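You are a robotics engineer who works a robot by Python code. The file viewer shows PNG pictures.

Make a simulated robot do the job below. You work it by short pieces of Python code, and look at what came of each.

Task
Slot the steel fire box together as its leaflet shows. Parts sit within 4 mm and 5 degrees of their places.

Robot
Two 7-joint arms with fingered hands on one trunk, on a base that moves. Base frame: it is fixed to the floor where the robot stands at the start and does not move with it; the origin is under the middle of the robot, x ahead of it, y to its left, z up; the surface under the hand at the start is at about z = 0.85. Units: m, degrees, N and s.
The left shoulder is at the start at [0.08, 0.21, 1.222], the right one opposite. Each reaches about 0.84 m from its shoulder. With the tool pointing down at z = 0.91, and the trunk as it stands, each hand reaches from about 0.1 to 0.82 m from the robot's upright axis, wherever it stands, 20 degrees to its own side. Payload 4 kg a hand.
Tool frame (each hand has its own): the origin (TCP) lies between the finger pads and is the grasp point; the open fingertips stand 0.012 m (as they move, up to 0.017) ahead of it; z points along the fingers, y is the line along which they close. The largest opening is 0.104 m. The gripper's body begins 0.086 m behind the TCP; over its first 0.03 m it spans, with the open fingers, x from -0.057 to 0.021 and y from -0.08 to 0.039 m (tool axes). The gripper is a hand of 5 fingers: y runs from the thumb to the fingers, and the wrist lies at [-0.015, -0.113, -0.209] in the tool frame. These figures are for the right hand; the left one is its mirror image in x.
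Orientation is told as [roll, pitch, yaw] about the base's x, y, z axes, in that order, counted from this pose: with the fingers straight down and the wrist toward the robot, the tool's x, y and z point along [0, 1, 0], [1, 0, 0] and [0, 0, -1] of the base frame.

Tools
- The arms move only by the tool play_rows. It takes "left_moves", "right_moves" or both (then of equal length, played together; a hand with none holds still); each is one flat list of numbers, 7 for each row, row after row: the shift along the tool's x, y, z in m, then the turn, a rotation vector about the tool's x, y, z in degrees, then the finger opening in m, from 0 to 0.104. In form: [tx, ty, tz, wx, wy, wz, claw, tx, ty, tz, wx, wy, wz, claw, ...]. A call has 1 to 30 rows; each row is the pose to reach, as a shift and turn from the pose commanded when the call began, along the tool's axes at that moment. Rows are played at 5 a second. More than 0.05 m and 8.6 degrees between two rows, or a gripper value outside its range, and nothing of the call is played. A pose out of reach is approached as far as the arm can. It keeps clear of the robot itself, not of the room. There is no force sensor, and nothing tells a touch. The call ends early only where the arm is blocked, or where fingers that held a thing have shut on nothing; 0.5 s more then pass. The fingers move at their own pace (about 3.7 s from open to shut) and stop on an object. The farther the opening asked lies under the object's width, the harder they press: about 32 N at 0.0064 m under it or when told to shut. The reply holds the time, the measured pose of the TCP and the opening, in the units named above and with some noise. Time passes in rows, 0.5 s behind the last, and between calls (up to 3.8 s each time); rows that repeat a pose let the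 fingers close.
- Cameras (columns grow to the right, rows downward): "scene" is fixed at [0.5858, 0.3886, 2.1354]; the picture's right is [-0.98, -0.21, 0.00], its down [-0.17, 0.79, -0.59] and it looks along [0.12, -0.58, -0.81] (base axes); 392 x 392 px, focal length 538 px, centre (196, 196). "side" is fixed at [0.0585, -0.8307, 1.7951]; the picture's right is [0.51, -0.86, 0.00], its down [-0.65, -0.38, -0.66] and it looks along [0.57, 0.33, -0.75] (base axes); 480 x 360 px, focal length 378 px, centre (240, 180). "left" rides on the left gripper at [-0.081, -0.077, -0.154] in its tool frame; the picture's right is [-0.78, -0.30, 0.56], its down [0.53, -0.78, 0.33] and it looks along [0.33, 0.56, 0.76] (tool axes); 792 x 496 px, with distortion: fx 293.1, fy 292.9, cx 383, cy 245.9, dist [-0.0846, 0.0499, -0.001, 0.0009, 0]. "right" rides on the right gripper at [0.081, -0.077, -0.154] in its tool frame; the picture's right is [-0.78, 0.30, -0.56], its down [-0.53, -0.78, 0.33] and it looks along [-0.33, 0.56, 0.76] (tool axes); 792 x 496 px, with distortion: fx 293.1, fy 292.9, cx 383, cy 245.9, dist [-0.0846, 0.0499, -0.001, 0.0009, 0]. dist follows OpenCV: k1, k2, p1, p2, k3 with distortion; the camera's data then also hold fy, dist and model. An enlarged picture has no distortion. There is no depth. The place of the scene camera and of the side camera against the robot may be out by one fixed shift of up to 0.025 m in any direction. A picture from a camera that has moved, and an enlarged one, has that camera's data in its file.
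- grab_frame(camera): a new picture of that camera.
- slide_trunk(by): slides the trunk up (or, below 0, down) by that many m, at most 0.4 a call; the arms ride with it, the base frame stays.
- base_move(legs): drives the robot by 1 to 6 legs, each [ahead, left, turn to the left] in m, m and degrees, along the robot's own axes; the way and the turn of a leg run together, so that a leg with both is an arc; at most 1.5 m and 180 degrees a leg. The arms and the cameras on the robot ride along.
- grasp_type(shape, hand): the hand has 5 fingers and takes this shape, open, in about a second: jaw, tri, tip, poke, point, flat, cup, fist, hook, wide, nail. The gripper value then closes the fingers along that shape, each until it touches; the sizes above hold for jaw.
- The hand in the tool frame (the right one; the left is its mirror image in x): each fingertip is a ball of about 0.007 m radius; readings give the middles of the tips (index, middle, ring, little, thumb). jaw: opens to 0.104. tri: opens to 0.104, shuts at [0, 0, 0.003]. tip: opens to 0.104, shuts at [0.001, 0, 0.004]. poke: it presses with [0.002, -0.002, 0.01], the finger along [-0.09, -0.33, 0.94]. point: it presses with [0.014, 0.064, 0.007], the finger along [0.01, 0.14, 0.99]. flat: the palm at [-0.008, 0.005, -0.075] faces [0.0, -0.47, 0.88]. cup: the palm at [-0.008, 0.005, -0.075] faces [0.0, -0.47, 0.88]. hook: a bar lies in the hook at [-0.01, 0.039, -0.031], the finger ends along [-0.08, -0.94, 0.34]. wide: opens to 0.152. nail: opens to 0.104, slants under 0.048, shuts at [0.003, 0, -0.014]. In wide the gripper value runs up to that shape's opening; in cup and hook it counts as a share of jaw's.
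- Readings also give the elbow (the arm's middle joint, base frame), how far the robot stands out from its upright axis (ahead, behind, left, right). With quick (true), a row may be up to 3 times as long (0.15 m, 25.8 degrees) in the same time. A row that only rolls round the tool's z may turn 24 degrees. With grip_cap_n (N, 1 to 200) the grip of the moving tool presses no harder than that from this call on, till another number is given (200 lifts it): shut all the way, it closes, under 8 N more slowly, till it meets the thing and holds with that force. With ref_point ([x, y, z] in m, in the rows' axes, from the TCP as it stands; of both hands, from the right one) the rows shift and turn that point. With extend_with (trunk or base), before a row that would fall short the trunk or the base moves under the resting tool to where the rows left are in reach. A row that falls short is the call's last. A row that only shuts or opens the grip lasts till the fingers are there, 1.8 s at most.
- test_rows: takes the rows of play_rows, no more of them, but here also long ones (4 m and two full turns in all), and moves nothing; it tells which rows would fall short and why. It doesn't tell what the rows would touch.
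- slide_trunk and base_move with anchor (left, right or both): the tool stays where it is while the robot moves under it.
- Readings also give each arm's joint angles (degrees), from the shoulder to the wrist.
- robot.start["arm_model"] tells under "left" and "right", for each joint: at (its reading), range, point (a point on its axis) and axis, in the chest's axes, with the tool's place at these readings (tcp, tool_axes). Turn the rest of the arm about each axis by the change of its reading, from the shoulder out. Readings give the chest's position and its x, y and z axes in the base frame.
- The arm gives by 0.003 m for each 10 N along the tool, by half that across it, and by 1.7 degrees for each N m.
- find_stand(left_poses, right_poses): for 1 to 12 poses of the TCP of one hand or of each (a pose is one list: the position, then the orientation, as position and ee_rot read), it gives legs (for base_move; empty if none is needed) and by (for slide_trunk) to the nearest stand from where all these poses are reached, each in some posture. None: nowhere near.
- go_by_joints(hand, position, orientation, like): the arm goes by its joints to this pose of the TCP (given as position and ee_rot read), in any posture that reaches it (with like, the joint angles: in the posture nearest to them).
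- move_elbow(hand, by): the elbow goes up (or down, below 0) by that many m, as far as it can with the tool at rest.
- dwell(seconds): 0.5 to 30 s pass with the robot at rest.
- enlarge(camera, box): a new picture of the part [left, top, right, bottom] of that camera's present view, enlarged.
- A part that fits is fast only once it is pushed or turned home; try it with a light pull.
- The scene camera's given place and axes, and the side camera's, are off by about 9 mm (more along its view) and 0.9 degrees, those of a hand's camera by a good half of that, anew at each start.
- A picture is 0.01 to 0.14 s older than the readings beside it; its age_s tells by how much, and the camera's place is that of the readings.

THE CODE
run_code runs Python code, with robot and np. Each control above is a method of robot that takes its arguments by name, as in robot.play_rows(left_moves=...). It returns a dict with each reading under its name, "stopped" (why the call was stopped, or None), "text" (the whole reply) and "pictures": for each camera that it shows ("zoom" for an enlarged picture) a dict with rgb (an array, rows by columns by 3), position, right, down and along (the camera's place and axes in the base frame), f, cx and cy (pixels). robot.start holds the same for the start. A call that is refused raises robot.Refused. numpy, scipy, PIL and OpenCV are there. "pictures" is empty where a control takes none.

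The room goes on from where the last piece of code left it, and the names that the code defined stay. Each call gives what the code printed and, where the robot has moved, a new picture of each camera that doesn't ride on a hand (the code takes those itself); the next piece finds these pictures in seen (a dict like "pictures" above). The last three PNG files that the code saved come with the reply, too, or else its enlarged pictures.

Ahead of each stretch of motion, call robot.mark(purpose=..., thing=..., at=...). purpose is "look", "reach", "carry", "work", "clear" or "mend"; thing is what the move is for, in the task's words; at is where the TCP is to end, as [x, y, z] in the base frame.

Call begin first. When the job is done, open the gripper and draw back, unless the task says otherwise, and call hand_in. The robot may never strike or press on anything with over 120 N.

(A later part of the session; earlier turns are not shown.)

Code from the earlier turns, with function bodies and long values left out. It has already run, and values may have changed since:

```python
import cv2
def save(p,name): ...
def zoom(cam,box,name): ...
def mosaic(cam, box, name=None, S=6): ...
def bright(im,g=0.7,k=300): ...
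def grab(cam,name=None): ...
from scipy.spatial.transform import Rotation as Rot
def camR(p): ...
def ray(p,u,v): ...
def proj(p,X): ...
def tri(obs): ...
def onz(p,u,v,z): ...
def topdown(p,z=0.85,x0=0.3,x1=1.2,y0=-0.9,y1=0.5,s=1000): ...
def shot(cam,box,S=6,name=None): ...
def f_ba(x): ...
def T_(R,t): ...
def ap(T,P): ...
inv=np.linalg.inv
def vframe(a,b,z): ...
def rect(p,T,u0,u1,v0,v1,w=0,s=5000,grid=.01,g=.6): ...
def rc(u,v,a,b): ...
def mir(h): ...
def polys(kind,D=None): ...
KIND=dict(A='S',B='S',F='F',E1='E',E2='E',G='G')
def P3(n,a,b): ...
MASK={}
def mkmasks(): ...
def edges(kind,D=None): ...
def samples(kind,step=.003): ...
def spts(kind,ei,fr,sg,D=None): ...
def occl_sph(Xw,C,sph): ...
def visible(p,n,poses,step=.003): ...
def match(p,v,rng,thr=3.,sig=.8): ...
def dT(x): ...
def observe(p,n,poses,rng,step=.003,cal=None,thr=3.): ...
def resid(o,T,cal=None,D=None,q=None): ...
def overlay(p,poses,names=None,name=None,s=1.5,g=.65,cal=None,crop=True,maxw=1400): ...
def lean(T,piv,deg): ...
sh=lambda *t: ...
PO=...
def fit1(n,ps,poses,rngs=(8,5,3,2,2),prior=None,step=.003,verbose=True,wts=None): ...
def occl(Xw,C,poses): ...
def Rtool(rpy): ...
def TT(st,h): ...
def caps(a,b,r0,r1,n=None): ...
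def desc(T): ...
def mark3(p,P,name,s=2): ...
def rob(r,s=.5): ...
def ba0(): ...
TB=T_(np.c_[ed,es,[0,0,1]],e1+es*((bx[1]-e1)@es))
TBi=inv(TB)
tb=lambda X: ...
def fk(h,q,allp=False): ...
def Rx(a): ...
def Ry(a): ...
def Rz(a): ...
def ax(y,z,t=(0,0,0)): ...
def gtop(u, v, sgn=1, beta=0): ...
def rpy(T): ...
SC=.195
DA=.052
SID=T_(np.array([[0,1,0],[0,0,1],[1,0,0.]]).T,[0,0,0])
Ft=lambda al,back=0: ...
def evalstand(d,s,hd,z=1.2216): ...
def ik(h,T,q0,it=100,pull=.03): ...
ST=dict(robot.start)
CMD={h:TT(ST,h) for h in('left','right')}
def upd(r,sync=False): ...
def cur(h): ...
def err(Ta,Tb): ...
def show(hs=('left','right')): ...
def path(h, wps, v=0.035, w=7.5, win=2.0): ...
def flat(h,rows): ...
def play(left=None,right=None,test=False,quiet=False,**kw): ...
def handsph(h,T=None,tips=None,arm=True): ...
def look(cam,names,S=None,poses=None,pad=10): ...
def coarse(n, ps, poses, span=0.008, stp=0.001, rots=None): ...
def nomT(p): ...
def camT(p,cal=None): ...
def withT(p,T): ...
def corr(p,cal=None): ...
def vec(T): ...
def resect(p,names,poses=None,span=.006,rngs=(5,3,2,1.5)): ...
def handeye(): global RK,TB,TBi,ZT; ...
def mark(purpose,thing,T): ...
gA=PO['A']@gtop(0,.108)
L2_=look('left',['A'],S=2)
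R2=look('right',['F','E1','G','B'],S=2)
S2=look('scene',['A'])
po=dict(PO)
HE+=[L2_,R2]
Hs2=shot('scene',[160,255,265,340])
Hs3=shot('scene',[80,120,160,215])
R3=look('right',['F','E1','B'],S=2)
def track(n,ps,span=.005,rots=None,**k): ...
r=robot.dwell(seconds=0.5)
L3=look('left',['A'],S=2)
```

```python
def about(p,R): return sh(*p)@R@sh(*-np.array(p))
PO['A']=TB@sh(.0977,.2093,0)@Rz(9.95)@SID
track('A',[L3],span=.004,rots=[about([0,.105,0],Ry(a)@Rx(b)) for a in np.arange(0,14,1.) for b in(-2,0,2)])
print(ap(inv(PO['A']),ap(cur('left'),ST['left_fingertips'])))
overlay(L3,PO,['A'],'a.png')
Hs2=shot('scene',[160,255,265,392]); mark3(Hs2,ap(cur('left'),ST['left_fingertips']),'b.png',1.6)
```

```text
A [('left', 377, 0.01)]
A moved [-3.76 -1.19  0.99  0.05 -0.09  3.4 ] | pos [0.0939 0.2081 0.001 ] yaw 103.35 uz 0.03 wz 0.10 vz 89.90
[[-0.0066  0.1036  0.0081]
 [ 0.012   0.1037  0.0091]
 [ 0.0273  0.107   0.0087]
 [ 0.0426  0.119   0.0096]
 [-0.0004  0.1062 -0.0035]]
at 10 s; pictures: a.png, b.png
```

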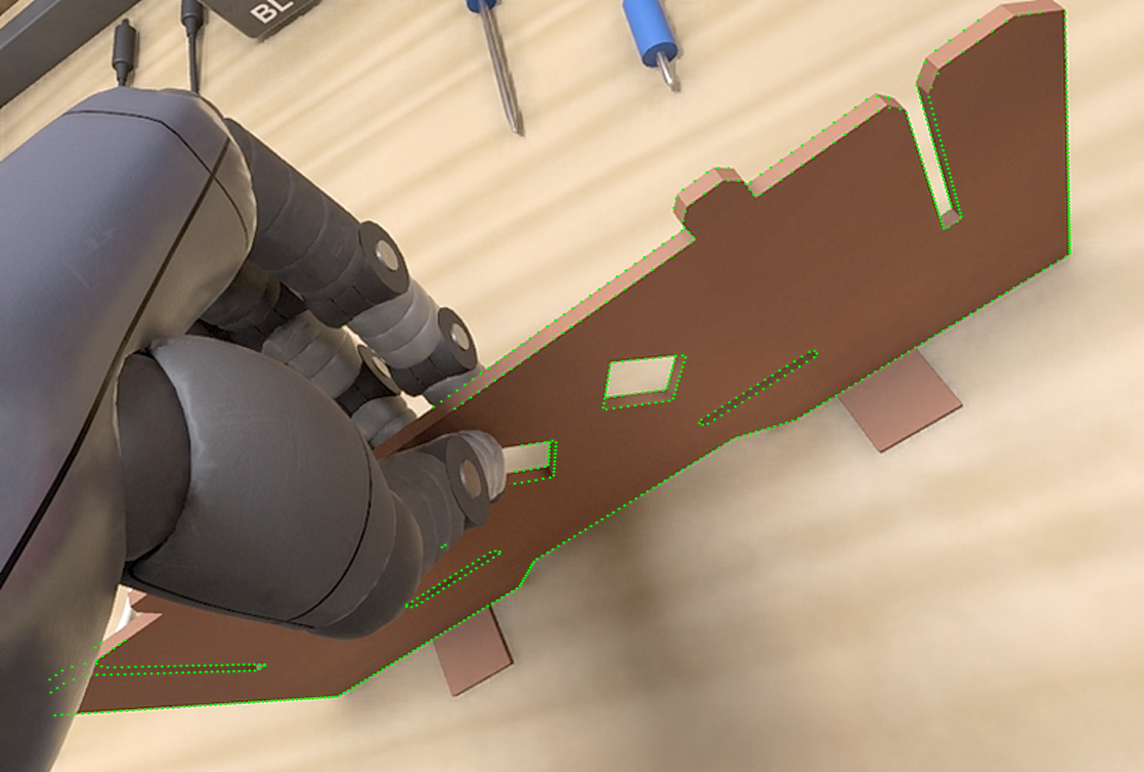

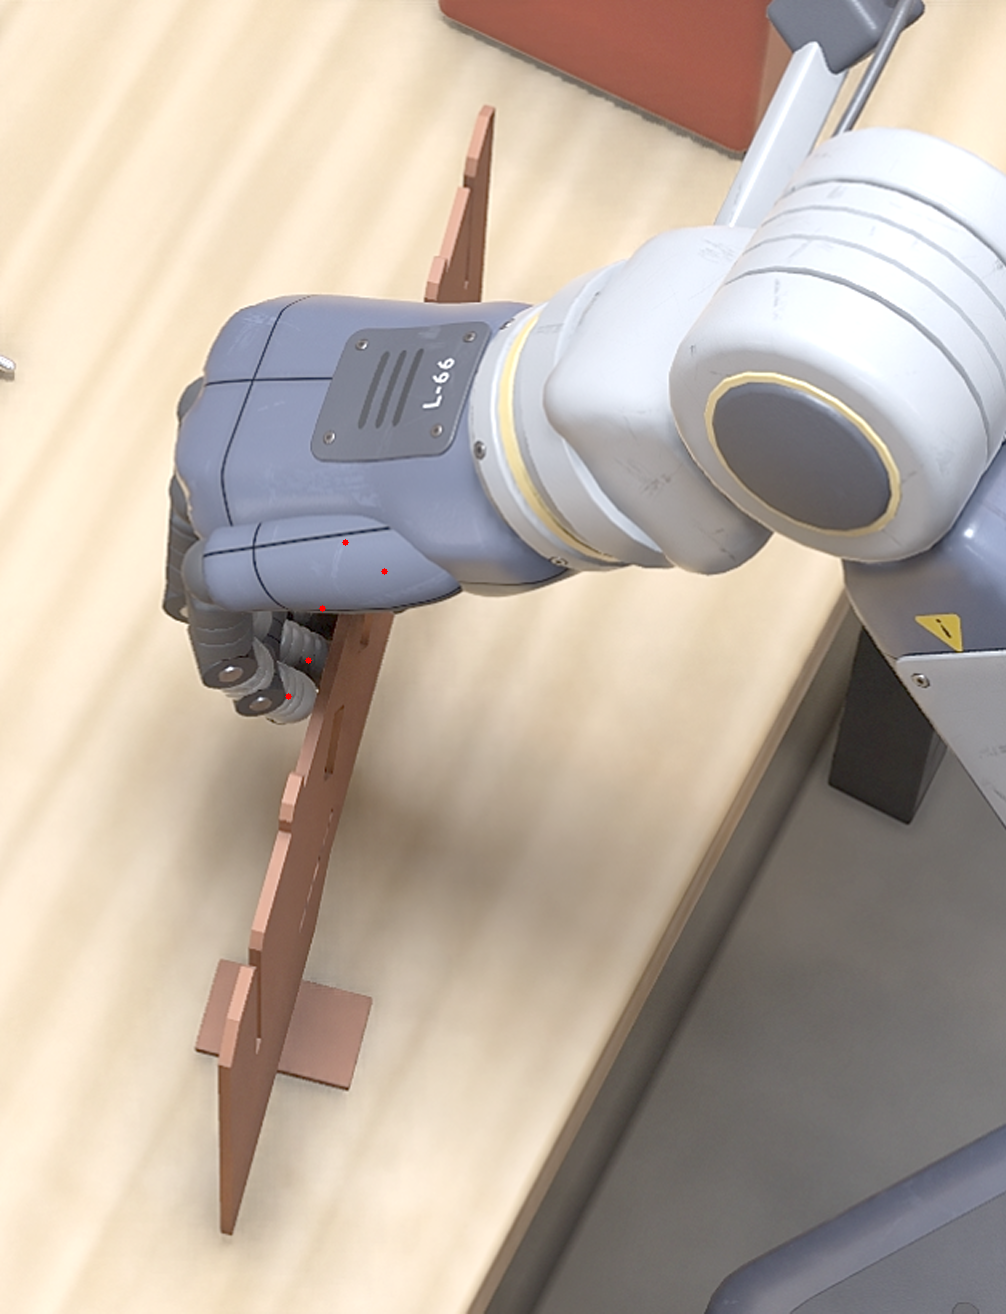

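```python
At=TB@sh(DA,SC,0)@SID
def goal(h,n,Tt):   # commanded pose that brings part n to Tt
    return Tt@inv(PO[n])@CMD[h]
z0={h:ST[h+'_position'][2]-CMD[h][2,3] for h in CMD}
a=TBi@PO['A']; Acur=TB@sh(a[0,3],a[1,3],0)@Rz(13.35+.7)@SID
gT=At@inv(Acur)@CMD['left']
Lr=path('left',[(sh(0,0,.009)@CMD['left'],0,.008),(sh(0,0,.009)@gT,0,.014),(gT,0,.006)],w=4)
Rr=path('right',[(sh(-.004,0,.05)@CMD['right'],0,.009)])
mark('carry','first side plate (left hand); floor plate out of the rack (right hand)',gT)
play(Lr,Rr)
print(ST['left_fingertips'],ST['right_fingertips'])
PO['A']=At.copy(); PO['F']=sh(-.004,0,.05)@PO['F']
L4=look('left',['A'],S=2); R4=look('right',['F','E1','B'],S=2); S4=look('scene',['A','F'])
track('A',[L4],span=.004,rots=[about([0,.105,0],Ry(a)@Rx(b)) for a in np.arange(-2,4,1.) for b in(-2,0,2)])
track('F',[S4],span=.006,rots=[about([0,.06,0],Ry(a)@Rx(b)) for a in np.arange(-6,1,1.5) for b in(-3,0,3)])
print(ap(inv(PO['F']),ap(cur('right'),ST['right_fingertips'])))
overlay(L4,PO,['A'],'a.png',s=1); overlay(R4,PO,['F'],'b.png',s=1);overlay(S4,PO,['F'],'c.png',s=1.5);
```

```text
t 11.9 stopped None chest [0.315, -0.1246, 1.223] [0.3099, -0.1247, -5.0]
left tb [0.055  0.1945 0.11  ] rot [0.0, 0.1, -19.5] gap 0.0 err [-0.8 -0.4  2.   0.   0.1 -0. ] q [-93.8, 16.8, 45.3, 129.6, -31.3, -104.5, 13.5] elb [-0.23  0.29  0.08]
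right tb [0.4174 0.0292 0.2114] rot [-2.8, 1.6, 81.2] gap 0.0 err [-1.2  1.6  2.4 -0.   0.2  0.1] q [22.5, 87.3, -48.3, 25.4, 86.0, -98.6, -83.1] elb [ 0.14 -0.13  0.34]
[[-0.0057, 0.0039, 0.004], [0.0118, 0.0022, 0.0023], [0.0267, 0.0007, -0.0016], [0.0428, 0.0017, -0.012], [-0.0025, -0.008, 0.0005]] [[0.0079, 0.0057, 0.004], [-0.0097, 0.0043, 0.0026], [-0.0262, 0.0001, -0.0005], [-0.0418, -0.0002, -0.0131], [0.0034, -0.0057, 0.0026]]
A [('left', 218, 0.55)]
A moved [-1.56 -1.8  -5.21 -0.25  4.12  3.84] | pos [ 0.0504  0.1932 -0.0052] yaw 93.84 uz -0.12 wz -4.13 vz 85.87
F [('scene', 291, 0.71)]
F moved [  9.42  -5.1  -24.55   0.26   0.83  -6.59] | pos [0.4283 0.0208 0.1242] yaw 179.69 uz 0.93 wz -1.19 vz 88.49
[[ 0.0206  0.0826  0.0113]
 [ 0.0031  0.0852  0.012 ]
 [-0.0135  0.0895  0.0098]
 [-0.0282  0.1031  0.0114]
 [ 0.0149  0.0844  0.0005]]
at 12 s; pictures: scene, side, a.png, b.png, c.png
```

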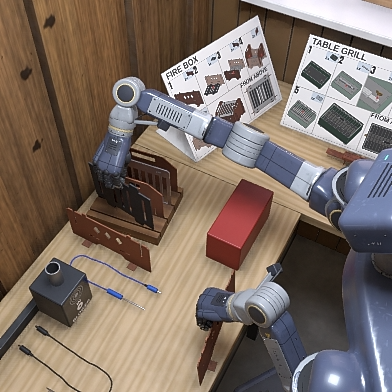

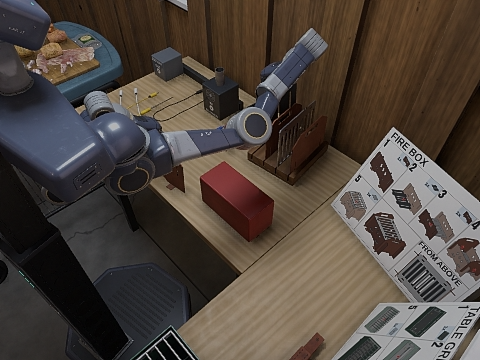

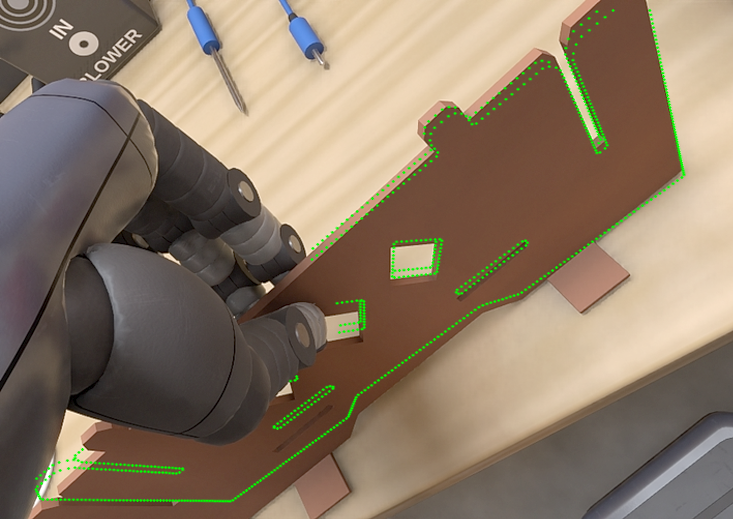

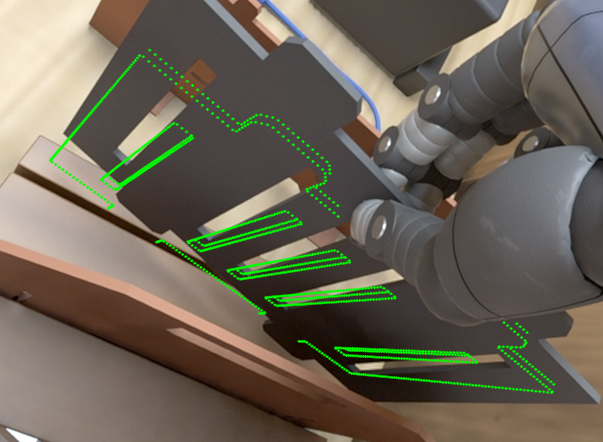

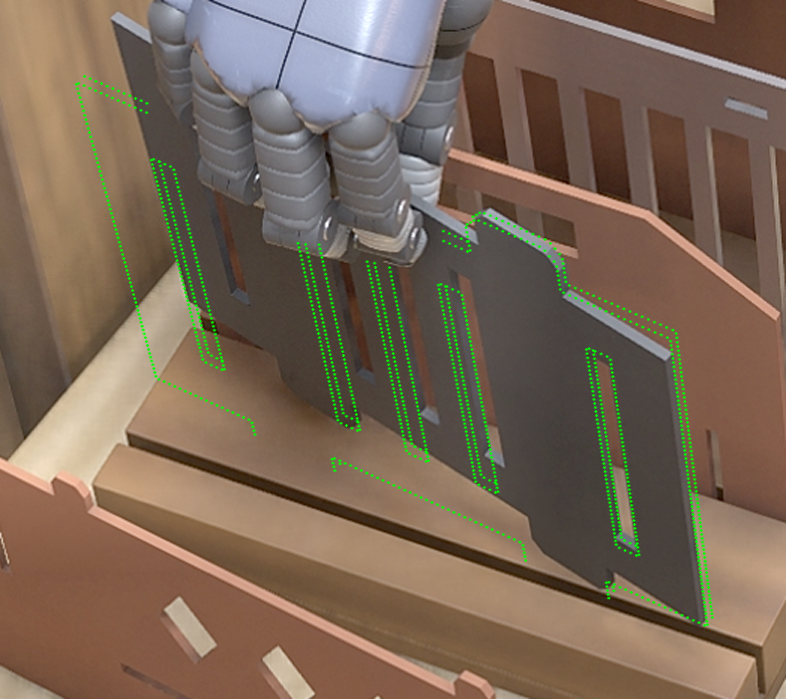

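```python
def emaps(p):
    if '_dt' in p: return p['_dt']
    a=(np.sqrt(p['rgb'].astype(np.float32))*16).astype(np.uint8); a=cv2.GaussianBlur(a,(0,0),1.)
    e=cv2.Canny(a,25,60,L2gradient=True)>0; af=a.astype(np.float32); gx=cv2.Sobel(af,-1,1,0);gy=cv2.Sobel(af,-1,0,1)
    th=.5*np.arctan2(2*(gx*gy).sum(2),(gx*gx-gy*gy).sum(2))%np.pi; D=[]
    for k in range(12):
        m=e&(abs((th-k*np.pi/12+np.pi/2)%np.pi-np.pi/2)<np.radians(16)); D.append(cv2.distanceTransform((~m).astype(np.uint8),cv2.DIST_L2,3))
    p['_dt']=np.array(D); return p['_dt']
def score(n,ps,vis,Ts,tau):
    sc=0;N=0
    for p,(q,P,d) in zip(ps,vis):
        if len(P)==0: continue
        X=np.einsum('kij,nj->kni',Ts[:,:3,:3],P)+Ts[:,None,:3,3]; X2=X+np.einsum('kij,nj->kni',Ts[:,:3,:3],d)*1e-3
        uv=proj(q,X.reshape(-1,3)); t=proj(q,X2.reshape(-1,3))-uv; k=np.round((np.arctan2(t[:,0],-t[:,1])%np.pi)/(np.pi/12)).astype(int)%12
        D=emaps(p); H,W=D.shape[1:]; dd=D[k,uv[:,1].clip(0,H-1).astype(int),uv[:,0].clip(0,W-1).astype(int)]
        sc=sc+np.minimum(dd/tau,1).reshape(len(Ts),-1).sum(1); N+=len(P)
    return sc/N
def visset(n,ps,T,step=.007):
    po=dict(PO);po[n]=T;o=[]
    for p in ps:
        q=corr(p); v=visible(q,n,po,step); k=~v['crease']; P,d=spts(KIND[n],v['ei'][k],v['fr'][k],v['sg'][k]); o.append((q,P,d))
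    return o
rs=np.random.default_rng(0)
def search(n,ps,piv,st=.003,sr=(5,8,3),tries=4):
    T0=PO[n].copy(); piv=np.array(piv,float); res=[]
    def mk(x):
        Ts=np.tile(np.eye(4),(len(x),1,1)); R=Rot.from_rotvec(x[:,3:]).as_matrix(); Ts[:,:3,:3]=R; Ts[:,:3,3]=piv-R@piv+x[:,:3]; return T0@Ts
    sg=np.r_[np.ones(3)*st,np.radians(sr)]
    for tr in range(tries):
        mu=np.zeros(6); C=np.diag(sg**2)
        for it,tau in enumerate((25,20,15,12,9,7,5,4,3,3)):
            if it%2==0: vis=visset(n,ps,mk(mu[None])[0])
            x=rs.multivariate_normal(mu,C,2500 if it==0 else 700); s=score(n,ps,vis,mk(x),tau)+.0008*((x/sg)**2).sum(1); el=x[np.argsort(s)[:35]]; mu=el.mean(0); C=np.cov(el.T)*1.3+np.diag(sg**2)*1e-4
        po=dict(PO); po[n]=mk(el[:1])[0]; fit1(n,ps,po,rngs=(4,2.5,1.5,1.5),verbose=False); res.append((score(n,ps,visset(n,ps,po[n]),po[n][None],3)[0],po[n]))
        if res[-1][0]<.22: break
    res.sort(key=lambda r:r[0]); PO[n]=res[0][1]; print(n,'scores',np.round([r[0] for r in res],2),end=' '); fit1(n,ps,PO,rngs=(1.5,1.5))
    print(n,'vs guess',np.round(err(TBi@PO[n],TBi@T0),2),'|',desc(TBi@PO[n]))
def tipsin(n,h): print('tips in',n,np.round(ap(inv(PO[n]),ap(cur(h),ST[h+'_fingertips']))*1000,1).tolist())
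PO['A']=At.copy(); search('A',[L4],[0,.105,0]); tipsin('A','left')
PO['F']=cur('right')@inv(gtop(0.002,.062,1,3)); search('F',[R4],[0,.06,0],sr=(6,10,4)); tipsin('F','right')
overlay(L4,PO,['A'],'a.png',s=1); overlay(R4,PO,['F'],'b.png',s=1.5);overlay(S4,PO,['F'],'c.png',s=1.5);
```

```text
A scores [0.1] A [('left', 367, 0.0)]
A vs guess [-9.18 -2.07  3.34 -0.27  4.41  7.12] | pos [0.0428 0.1929 0.0033] yaw 97.13 uz 0.01 wz -4.42 vz 85.58
tips in A [[-6.3, 103.6, 7.1], [11.2, 105.4, 8.7], [26.1, 109.4, 9.8], [41.7, 120.1, 13.2], [-0.8, 106.2, -4.2]]
F scores [0.13] F [('right', 653, 0.24)]
F vs guess [  1.93  -6.25  -0.22  -3.16  -2.17 -13.76] | pos [0.4212 0.0214 0.1492] yaw 172.85 uz -1.97 wz -4.74 vz 84.86
tips in F [[11.6, 58.8, 6.0], [-5.8, 60.7, 8.7], [-22.7, 64.1, 8.3], [-37.7, 77.2, 10.8], [4.6, 59.7, -4.1]]
at 12 s; pictures: a.png, b.png, c.png
```

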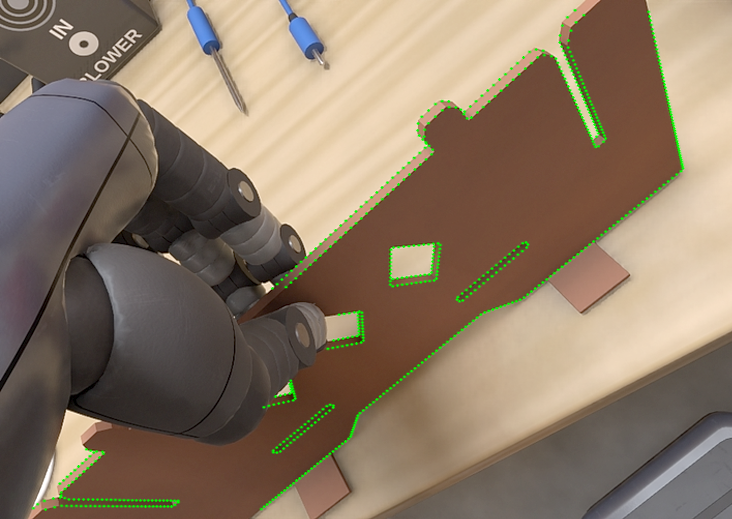

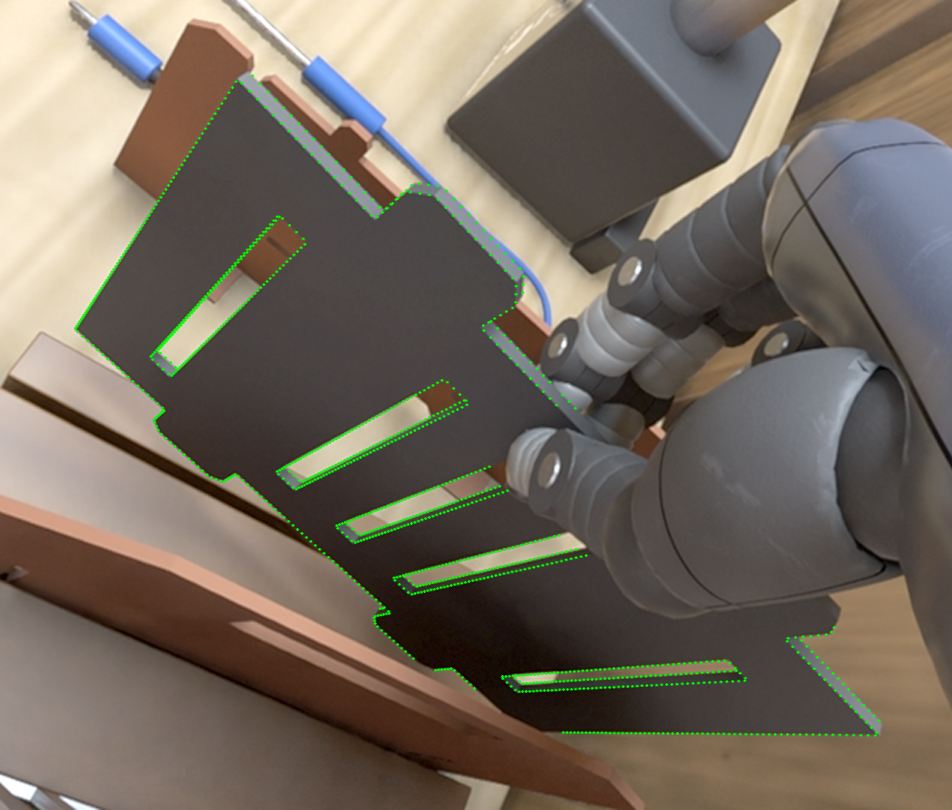

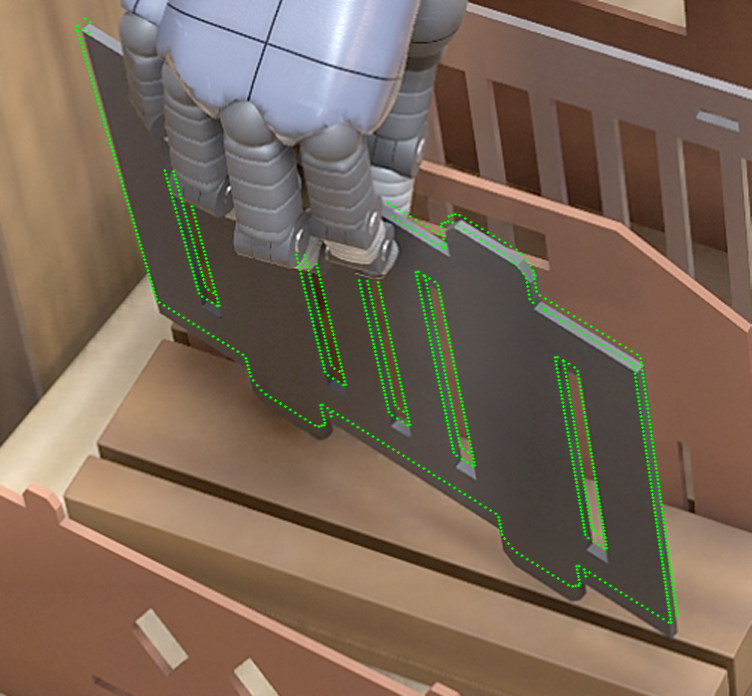

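```python
def match(p,v,rng,thr=3.,sig=.8):
    if p.get('_s')!=sig or '_g' not in p: p['_g']=cv2.GaussianBlur(np.asarray(p['rgb']).astype(np.float32),(0,0),sig); p['_s']=sig
    if len(v['uv'])==0: return np.zeros(0,bool),np.zeros((0,2)),np.zeros(0)
    s=np.arange(-rng-1,rng+1.01,.25); t=np.c_[v['n'][:,1],-v['n'][:,0]]; I=0
    for k in(-1.5,0,1.5):
        Q=(v['uv'][:,None]+s[None,:,None]*v['n'][:,None]+k*t[:,None]-.5).astype(np.float32); I=I+cv2.remap(p['_g'],Q[...,0],Q[...,1],cv2.INTER_CUBIC)/3
    G=np.linalg.norm(I[:,4:]-I[:,:-4],axis=2); s=s[2:-2]
    pk=(G[:,1:-1]>=G[:,:-2])&(G[:,1:-1]>G[:,2:]); g=G[:,1:-1]; s=s[1:-1]
    sc=np.where(pk&(g>thr),np.sqrt(g)*np.exp(-.5*(s/(rng*.6))**2),0); j=sc.argmax(1); ok=(sc.max(1)>0)&(I.sum(2).min(1)>6); i=np.arange(len(j))
    a,b,c=G[i,j],G[i,j+1],G[i,j+2]; off=np.clip(.5*(a-c)/np.minimum(a-2*b+c,-1e-6),-.5,.5)*.25
    return ok,v['uv']+(s[j]+off)[:,None]*v['n'],b
fit1('F',[R4],PO,rngs=(2,1.5,1.5,1.5)); Fa=PO['F'].copy()
search('F',[S4],[0,.06,0],sr=(2,2,1)); Fb=PO['F'].copy()
resect(R4,['E1','B']); search('F',[R4],[0,.06,0],sr=(2,2,1))
overlay(R4,PO,['F','E1','B'],'b.png',s=1.5);
```

```text
F [('right', 654, 0.21)]
F scores [0.17] F [('scene', 666, 0.09)]
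F vs guess [-2.89  2.83  0.    0.98  0.14 -0.42] | pos [0.4184 0.0242 0.1492] yaw 172.40 uz -1.71 wz -3.79 vz 85.84
resect right 426 med 0.16 [-1.44  2.65  0.08 -0.01  0.06 -0.15]
F scores [0.14] F [('right', 653, 0.2)]
F vs guess [ 0.79 -0.99 -0.01 -0.99 -0.08  0.27] | pos [0.4192 0.0232 0.1492] yaw 172.71 uz -1.92 wz -4.76 vz 84.86
at 12 s; pictures: b.png
```

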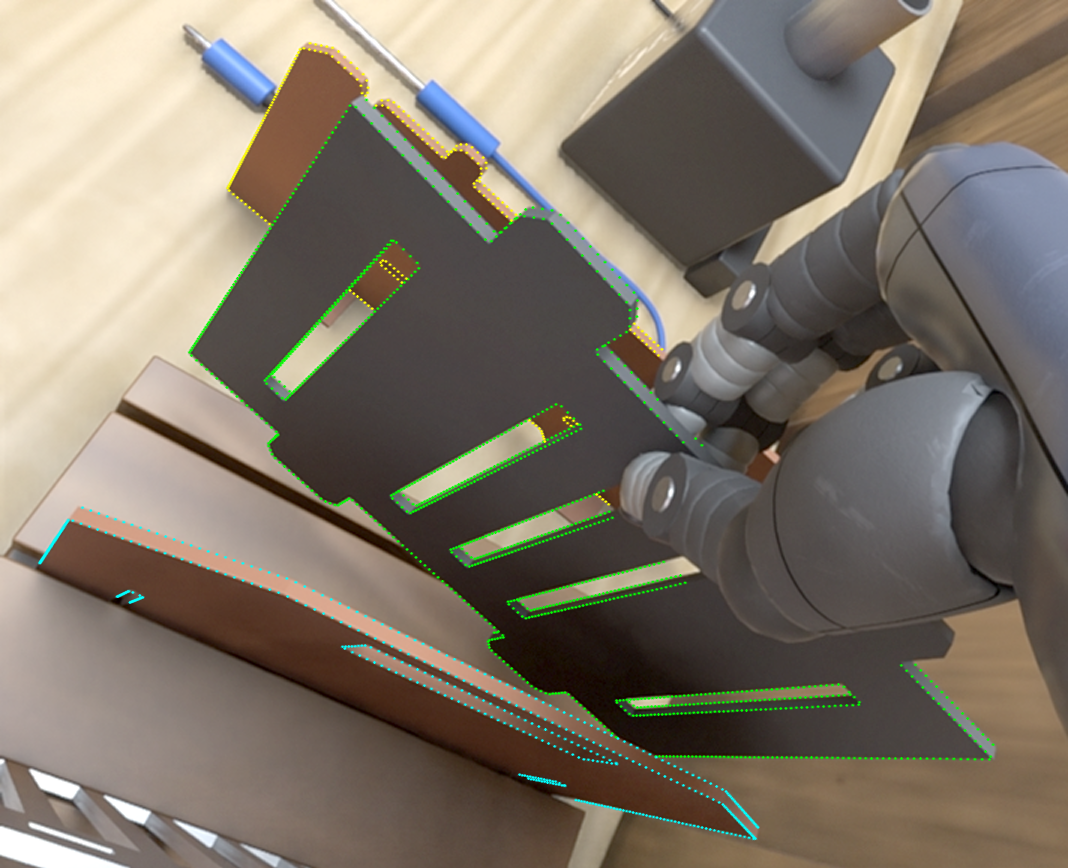

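```python
R5=look('right',['F','E1','B'],S=2); S5=look('scene',['A','F']); L5=look('left',['A'],S=2)
resect(R5,['E1','B']); search('F',[R5],[0,.06,0],sr=(2,2,1)); Fa=PO['F'].copy(); search('F',[S5],[0,.06,0],sr=(2,2,1))
search('A',[L5],[0,.105,0],sr=(2,2,1)); search('A',[S5],[0,.105,0],sr=(1,1,.5))
print(R5['nat']['age_s'],R4['nat']['age_s'],R5['position'],R4['position'])
```

```text
resect right 431 med 0.16 [-1.46  2.64  0.08 -0.01  0.06 -0.15]
F scores [0.13] F [('right', 648, 0.2)]
F vs guess [-0.    0.    0.01  0.   -0.01  0.  ] | pos [0.4192 0.0232 0.1492] yaw 172.71 uz -1.93 wz -4.76 vz 84.86
F scores [0.17] F [('scene', 662, 0.08)]
F vs guess [-0.75  0.91 -0.1   0.99  0.09 -0.29] | pos [0.4184 0.0242 0.1491] yaw 172.39 uz -1.71 wz -3.79 vz 85.84
A scores [0.09] A [('left', 420, 0.08)]
A vs guess [ 0.03 -0.04 -0.06 -0.01 -0.   -0.01] | pos [0.0429 0.1929 0.0033] yaw 97.12 uz -0.00 wz -4.42 vz 85.58
A scores [0.19] A [('scene', 374, 0.09)]
A vs guess [ 1.09 -0.25 -1.11  0.02  0.05  0.01] | pos [0.0439 0.1926 0.0022] yaw 97.13 uz 0.02 wz -4.47 vz 85.53
0.035 0.035 [ 0.8366 -0.4691  1.2178] [ 0.8366 -0.4691  1.2178]
at 12 s; pictures: 251_zoom.png, 253_zoom.png, 254_zoom.png
```

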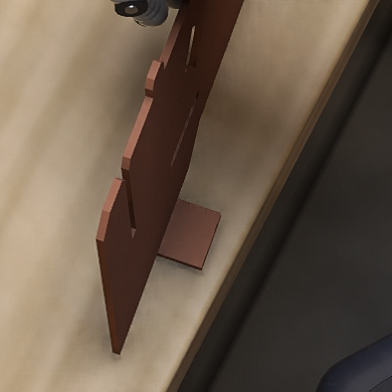

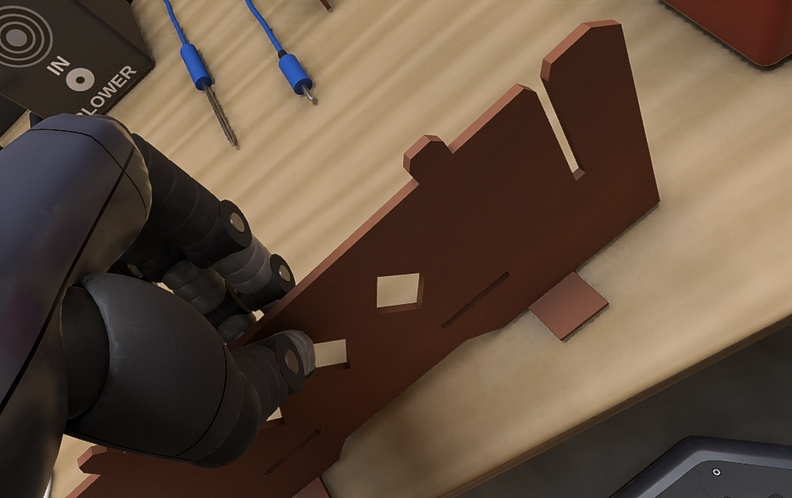

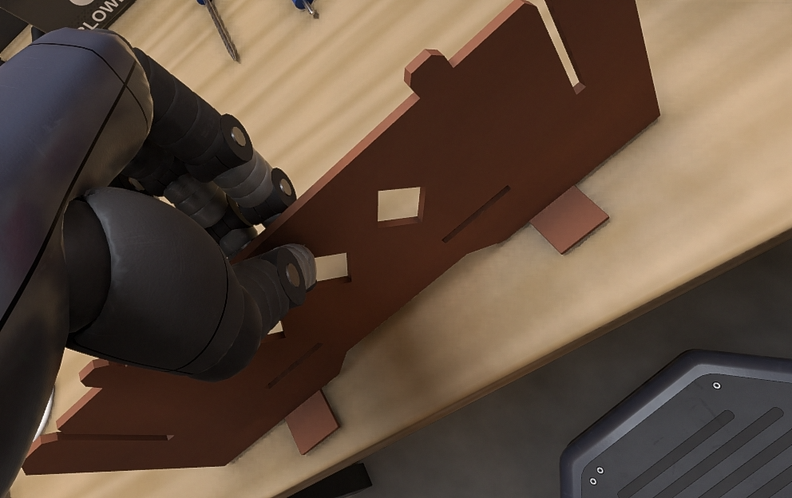

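```python
GR={}; GR['F']=inv(CMD['right'])@Fa
gT=sh(0,0,-.0003)@goal('left','A',At)
Lr=path('left',[(gT,0,.005)],w=3.5); Lr+=[(gT,.024)]*5
F1=TB@sh(.36,.045,.225)@Rz(83)@SID@Rx(4.3)
Rr=path('right',[(F1@inv(GR['F']),0,.013)])
mark('carry','first side plate (left hand) and floor plate (right hand)',gT)
play(Lr,Rr); print(ST['left_fingertips'],ST['right_fingertips'])
PO['A']=At.copy(); PO['F']=F1
L6=look('left',['A'],S=2); S6=look('scene',['A','F']); R6=look('right',['F'],S=2)
search('A',[L6],[0,0,0],sr=(1,3,.5)); search('A',[S6],[0,0,0],sr=(1,1,.5)); search('F',[R6],[0,.06,0],sr=(3,3,2)); tipsin('F','right'); tipsin('A','left')
overlay(S6,PO,['A','F'],'a.png',s=1);
```

```text
t 14.2 stopped None chest [0.3144, -0.1242, 1.2205] [0.3099, -0.1247, -5.0]
left tb [0.0546 0.197  0.107 ] rot [1.1, -4.6, -26.6] gap 0.0269 err [-1.2  1.2  0.9  0.2 -0.3  0.1] q [-91.0, 8.0, 41.2, 132.8, -23.7, -99.0, 14.1] elb [-0.23  0.33  0.07]
right tb [0.3594 0.0496 0.2859] rot [-1.4, 0.7, 81.2] gap 0.0 err [-2.   1.   1.1  0.  -0.2 -0.2] q [28.1, 88.5, -46.2, 45.9, 91.6, -105.1, -64.6] elb [ 0.14 -0.16  0.35]
[[-0.0069, 0.0192, 0.0039], [0.0109, 0.0182, 0.0033], [0.0279, 0.0181, -0.0005], [0.0429, 0.0211, -0.0118], [0.0003, -0.0211, 0.0031]] [[0.0054, 0.0059, 0.0041], [-0.0132, 0.0031, 0.004], [-0.0268, 0.0004, -0.0009], [-0.0418, -0.0002, -0.0131], [0.0017, -0.0065, 0.0018]]
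A scores [0.1] A [('left', 363, 0.08)]
A vs guess [-6.68 -0.34 -0.27 -0.01 -0.09  5.78] | pos [ 0.0453  0.1947 -0.0003] yaw 95.78 uz -0.01 wz 0.09 vz 89.91
A scores [0.28 0.28 0.28 0.28] A [('scene', 344, 0.11)]
A vs guess [-0.56 -0.31  0.21  0.    0.1   0.08] | pos [ 0.0448  0.1944 -0.0001] yaw 95.86 uz -0.00 wz -0.01 vz 89.99
F scores [0.17] F [('right', 642, 0.17)]
F vs guess [ 0.17 -2.08 -0.42 -0.62  0.85 -0.33] | pos [0.3602 0.0429 0.2246] yaw 172.66 uz 0.77 wz -5.03 vz 84.92
tips in F [[9.0, 57.7, 5.9], [-9.7, 58.7, 7.6], [-23.4, 64.1, 7.8], [-37.6, 77.1, 9.8], [2.5, 59.3, -5.4]]
tips in A [[-10.6, 104.6, 26.6], [6.7, 105.5, 30.8], [23.0, 109.6, 35.4], [36.5, 121.4, 41.7], [8.1, 102.3, -9.7]]
at 14 s; pictures: scene, side, a.png
```

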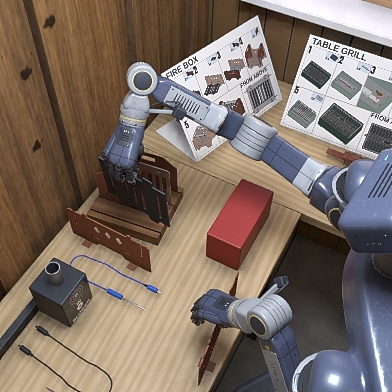

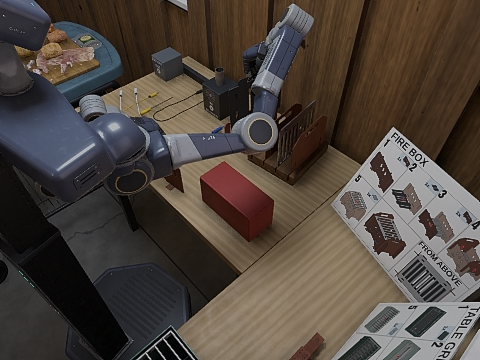

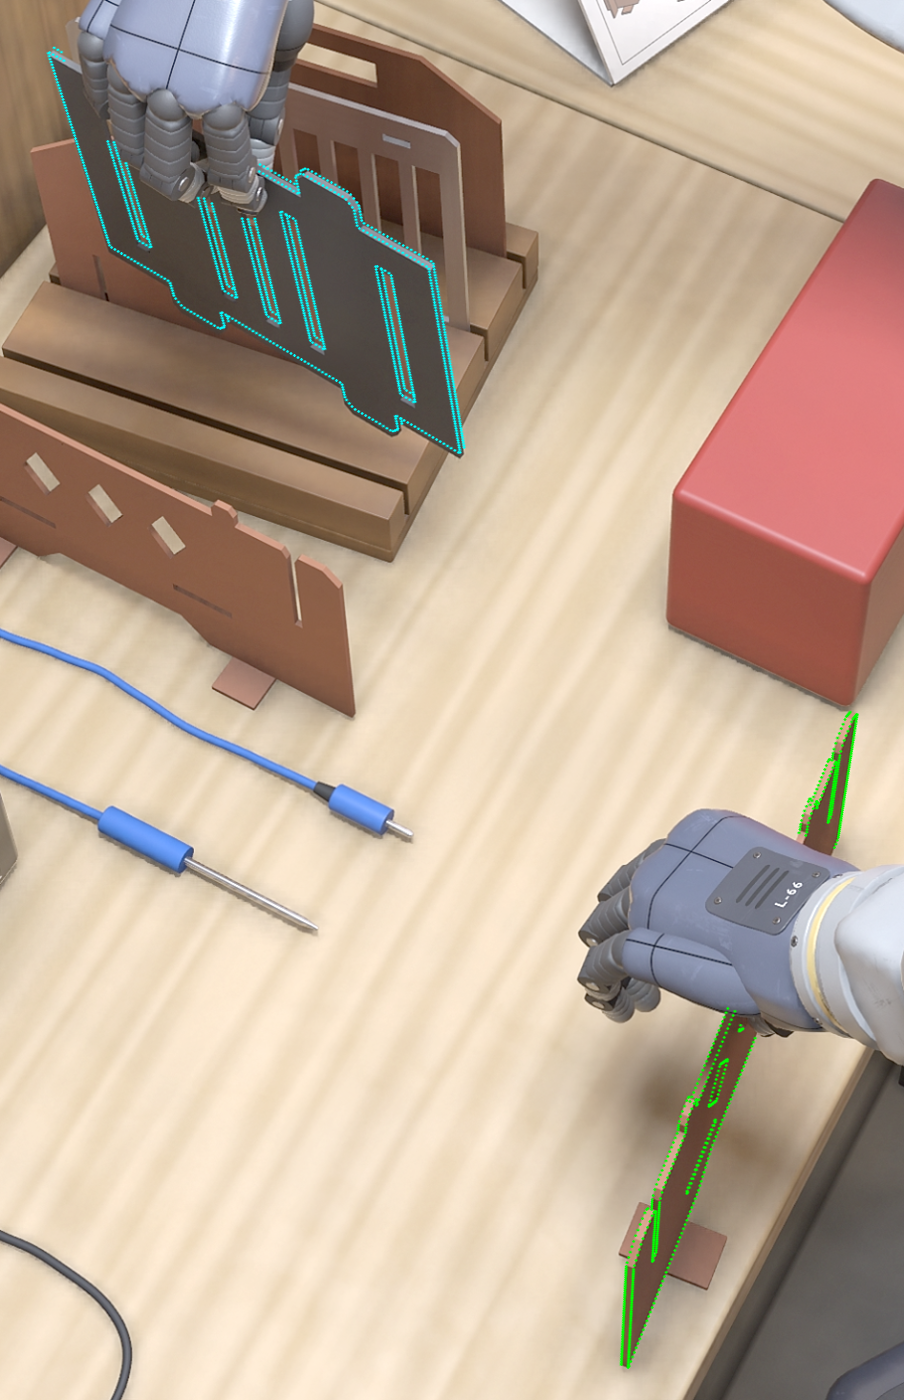

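```python
resect(L6,['A'],span=.003); HE+=[L6,R5]; handeye()
GR['F']=inv(CMD['right'])@PO['F']
Fh=TB@sh(.20,.16,.195)@Rz(3)@SID@Rx(4.6)
def gL(u,v,sw,dr,y=-.003): return ax([0,0,1],[-1,0,0],[u,v,0])@Rx(dr)@Rz(sw)@sh(0,-y,-.003)
gH=gL(.035,.03,6,-2)
pre=Fh@sh(.095,0,0)@gH
up=TB@sh(-.004,0,.04)@TBi@CMD['left']; up2=TB@sh(.02,.06,.11)@TBi@CMD['left']@Ry(-15)
Lr=path('left',[(up,.036,.02),(up2,.036,.03),(pre,.036,.03)]); Rr=path('right',[(Fh@inv(GR['F']),0,.02,15)],w=6,win=3)
print([np.round(tb(T[:3,3])[0],2).tolist() for T,g in Lr]); print(rpy(up),rpy(up2),rpy(pre))
def mind(Lr,Rr):
    o=[]
    for i in range(max(len(Lr),len(Rr))):
        a=handsph('left',Lr[min(i,len(Lr)-1)][0],arm=False); b=handsph('right',Rr[min(i,len(Rr)-1)][0],arm=False)
        o.append((np.linalg.norm(a[:,None,:3]-b[None,:,:3],axis=2)-a[:,None,3]-b[None,:,3]).min())
    return np.round(o,3)
print(mind(Lr,Rr))
play(Lr,Rr,test=True)
```

```text
resect left 370 med 0.06 [-0.16 -0.41  0.36  0.03  0.09  0.08]
right [ 0.13 -0.21 -0.4  -0.01  0.18  0.07]
left [ 0.42  0.5   0.62 -0.02  0.   -0.01]
right [-0.15 -0.67  0.72 -0.03  0.04 -0.06]
left [-0.97 -0.   -1.32 -0.1  -0.04 -0.04]
left [ 0.05 -1.16 -0.31  0.    0.08 -0.03]
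right [-0.17 -1.17 -0.09  0.31 -0.04  0.16]
left [-0.06 -0.13  0.24  0.01  0.06  0.05]
right [-1.03  1.75  0.07 -0.    0.04 -0.11]
gauge [ 0.4292 -0.2391 -0.1157] [ 0.0007 -0.0038 -0.0515] ZT 0.8528971687557816
left [-3.8843  0.7788  1.3911] [-0.0043 -0.1457  0.2532]
right [-3.8257  0.7235 -5.8475] [-0.0734 -0.0257 -0.0923]
[[0.05, 0.2, 0.11], [0.05, 0.2, 0.13], [0.05, 0.2, 0.15], [0.06, 0.21, 0.17], [0.07, 0.23, 0.19], [0.07, 0.25, 0.21], [0.08, 0.26, 0.22], [0.09, 0.26, 0.22], [0.11, 0.26, 0.22], [0.12, 0.27, 0.22], [0.13, 0.27, 0.22], [0.14, 0.28, 0.22], [0.15, 0.28, 0.22], [0.16, 0.28, 0.22], [0.18, 0.29, 0.22], [0.19, 0.29, 0.22], [0.2, 0.29, 0.22], [0.2, 0.29, 0.22]]
[  0.8605  -4.3911 -26.6494] [-14.1395  -4.3911 -26.6494] [-89.8339  -1.4121 -10.4338]
[0.296 0.287 0.274 0.259 0.246 0.233 0.219 0.204 0.19  0.177 0.163 0.147 0.133 0.12  0.111 0.105 0.104 0.104]
18 rows: every row is in reach
left fingertips at the last pose, as now bent (base frame): [[0.81, -0.104, 1.086], [0.811, -0.103, 1.068], [0.812, -0.1, 1.051], [0.816, -0.089, 1.036], [0.771, -0.096, 1.078]]
right fingertips at the last pose, as now bent (base frame): [[0.769, -0.219, 1.105], [0.766, -0.238, 1.106], [0.764, -0.252, 1.112], [0.764, -0.266, 1.124], [0.757, -0.223, 1.108]]
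at 14 s; pictures: scene, side
```

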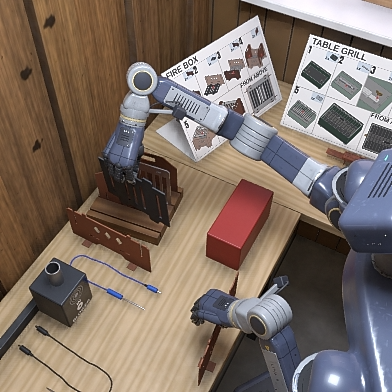

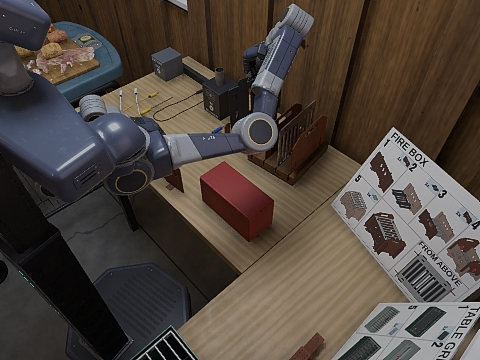

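```python
DTM={k:cv2.distanceTransform((MASK[k]==0).astype(np.uint8),cv2.DIST_L2,3)/1e4 for k in MASK}
def pdist(S,n,T):
    X=ap(inv(T),S[:,:3]); g=(X[:,:2]+[.15,.11])*1e4; ij=np.clip(g,0,2999).astype(int); d=DTM[KIND[n]][ij[:,1],ij[:,0]]+np.linalg.norm(g-ij,axis=1)/1e4
    return (np.hypot(d,np.maximum(abs(X[:,2])-.0015,0))-S[:,3]).min()
cl=[pdist(handsph('left',Lr[i][0],arm=False),'F',Rr[min(i,len(Rr)-1)][0]@GR['F']) for i in range(len(Lr))]; print(np.round(cl,3))
assert min(cl)>.01
mark('carry','floor plate, to the hand-over',Rr[-1][0])
play(Lr,Rr); PO['F']=CMD['right']@GR['F']
L7=look('left',['F'],S=2); R7=look('right',['F'],S=2)
search('F',[R7],[0,.06,0],sr=(3,3,2)); tipsin('F','right'); search('F',[L7],[0,.06,0],sr=(2,2,1)); tipsin('F','left')
overlay(L7,PO,['F'],'a.png',s=1.3,crop=False); save(bright(L7['nat']['rgb']),'b.png')
```

```text
[0.201 0.193 0.182 0.169 0.16  0.151 0.138 0.123 0.107 0.089 0.072 0.057 0.043 0.032 0.023 0.021 0.023 0.021]
t 18.4 stopped None chest [0.3152, -0.1241, 1.2238] [0.3099, -0.1247, -5.0]
left tb [0.1966 0.2951 0.2254] rot [-89.5, -1.3, -10.5] gap 0.036 err [-1.8  1.9  0.5  0.3  0.1 -0.1] q [-18.7, 101.5, 141.0, 100.9, -40.6, -115.4, -61.3] elb [0.07 0.31 0.45]
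right tb [0.2022 0.1643 0.2588] rot [-2.1, 0.6, 1.8] gap 0.0 err [-3.2  3.1  3.4 -0.1  0.1  0.1] q [27.1, 90.2, -67.3, 110.0, 61.4, -101.4, 66.3] elb [ 0.14 -0.16  0.37]
F scores [0.84 0.85 0.86 0.86] F [('right', 241, 0.59)]
F vs guess [18.09 -6.85 -5.79 -3.31 -8.16  5.97] | pos [0.2181 0.1531 0.1892] yaw 98.70 uz -4.13 wz 3.17 vz 84.79
tips in F [[14.6, 67.0, -5.0], [-0.8, 66.4, -5.9], [-18.6, 69.7, -5.1], [-33.4, 82.3, -3.4], [7.4, 69.3, -15.7]]
F scores [0.6  0.61 0.62 0.63] F [('left', 266, 0.39)]
F vs guess [-16.52   5.35  -2.21  -0.35   5.7    3.46] | pos [0.2016 0.1585 0.187 ] yaw 102.54 uz -3.42 wz -2.49 vz 85.77
tips in F [[124.0, 53.6, 46.3], [125.9, 37.8, 47.8], [131.0, 20.9, 49.4], [143.3, 7.2, 54.2], [133.0, 46.0, -2.2]]
at 19 s; pictures: scene, side, a.png, b.png
```

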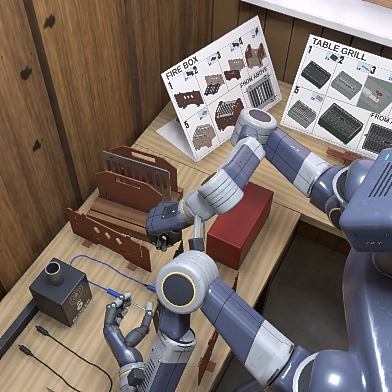

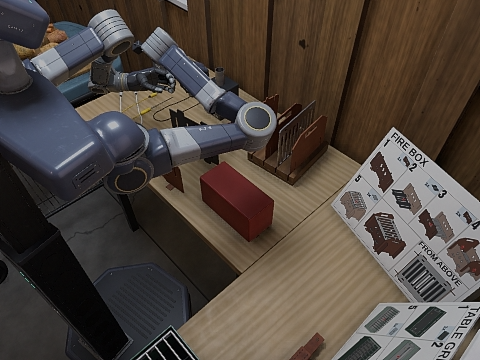

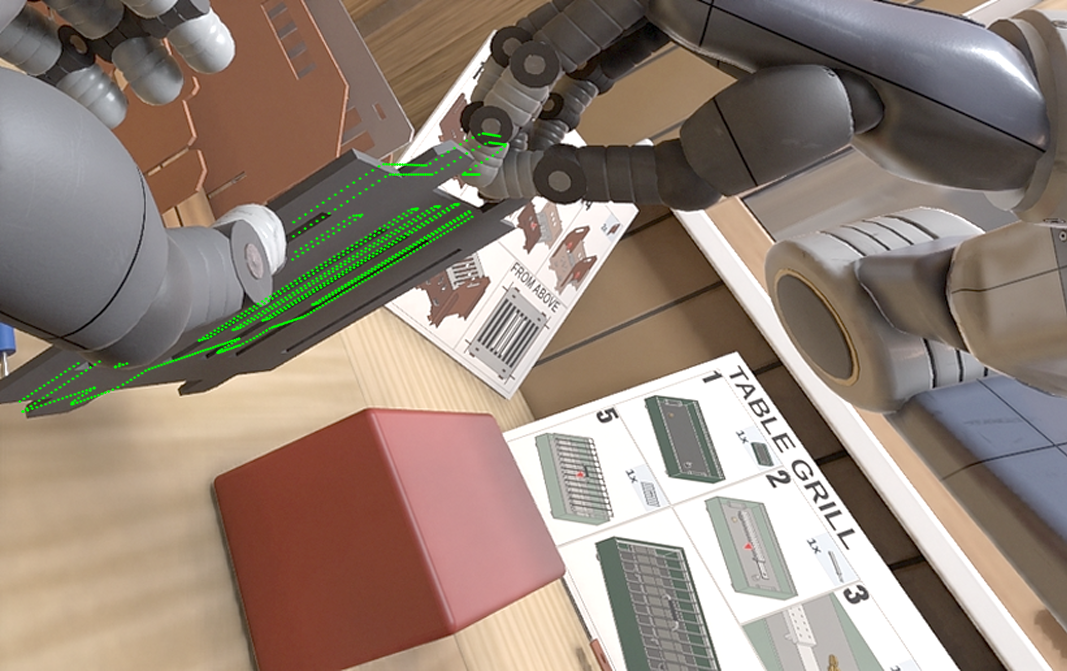

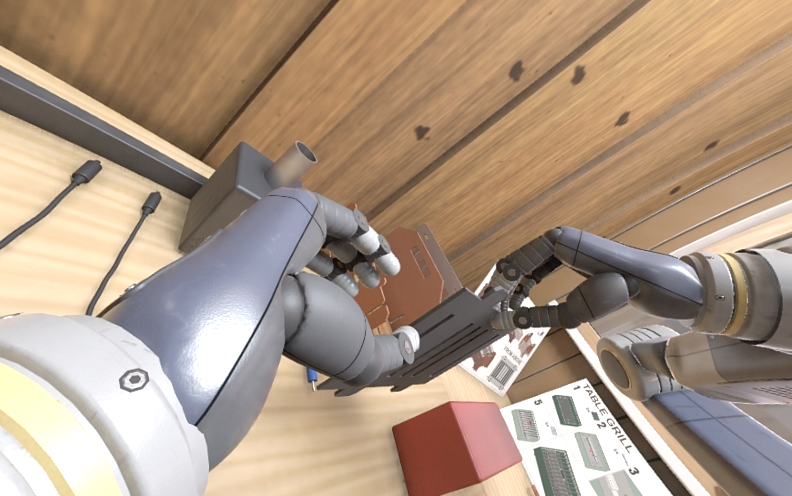

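```python
print(ST['right_fingertips'])
PO['F']=CMD['right']@GR['F']; search('F',[R7],[0,.06,0],st=.006,sr=(6,8,8),tries=8); tipsin('F','right')
overlay(R7,PO,['F'],'a.png',s=1.3,crop=False)
z=zoom('left',[440,240,580,345],'b.png'); save(bright(z['rgb']),'b.png')
```

```text
[[0.0052, 0.0062, 0.0039], [-0.0099, 0.0031, 0.004], [-0.0274, 0.001, 0.0001], [-0.0418, -0.0002, -0.0131], [-0.0002, -0.0055, 0.002]]
F scores [0.77 0.79 0.79 0.79 0.79 0.8  0.8  0.81] F [('right', 211, 0.64)]
F vs guess [16.95 -6.   15.81  3.23 -5.71 16.54] | pos [0.2169 0.154  0.2108] yaw 109.67 uz 2.04 wz 1.61 vz 87.40
tips in F [[21.0, 43.2, -2.9], [6.0, 44.3, -6.6], [-11.0, 49.5, -9.2], [-24.4, 63.8, -10.5], [16.2, 45.9, -14.7]]
at 20 s; pictures: a.png, b.png
```

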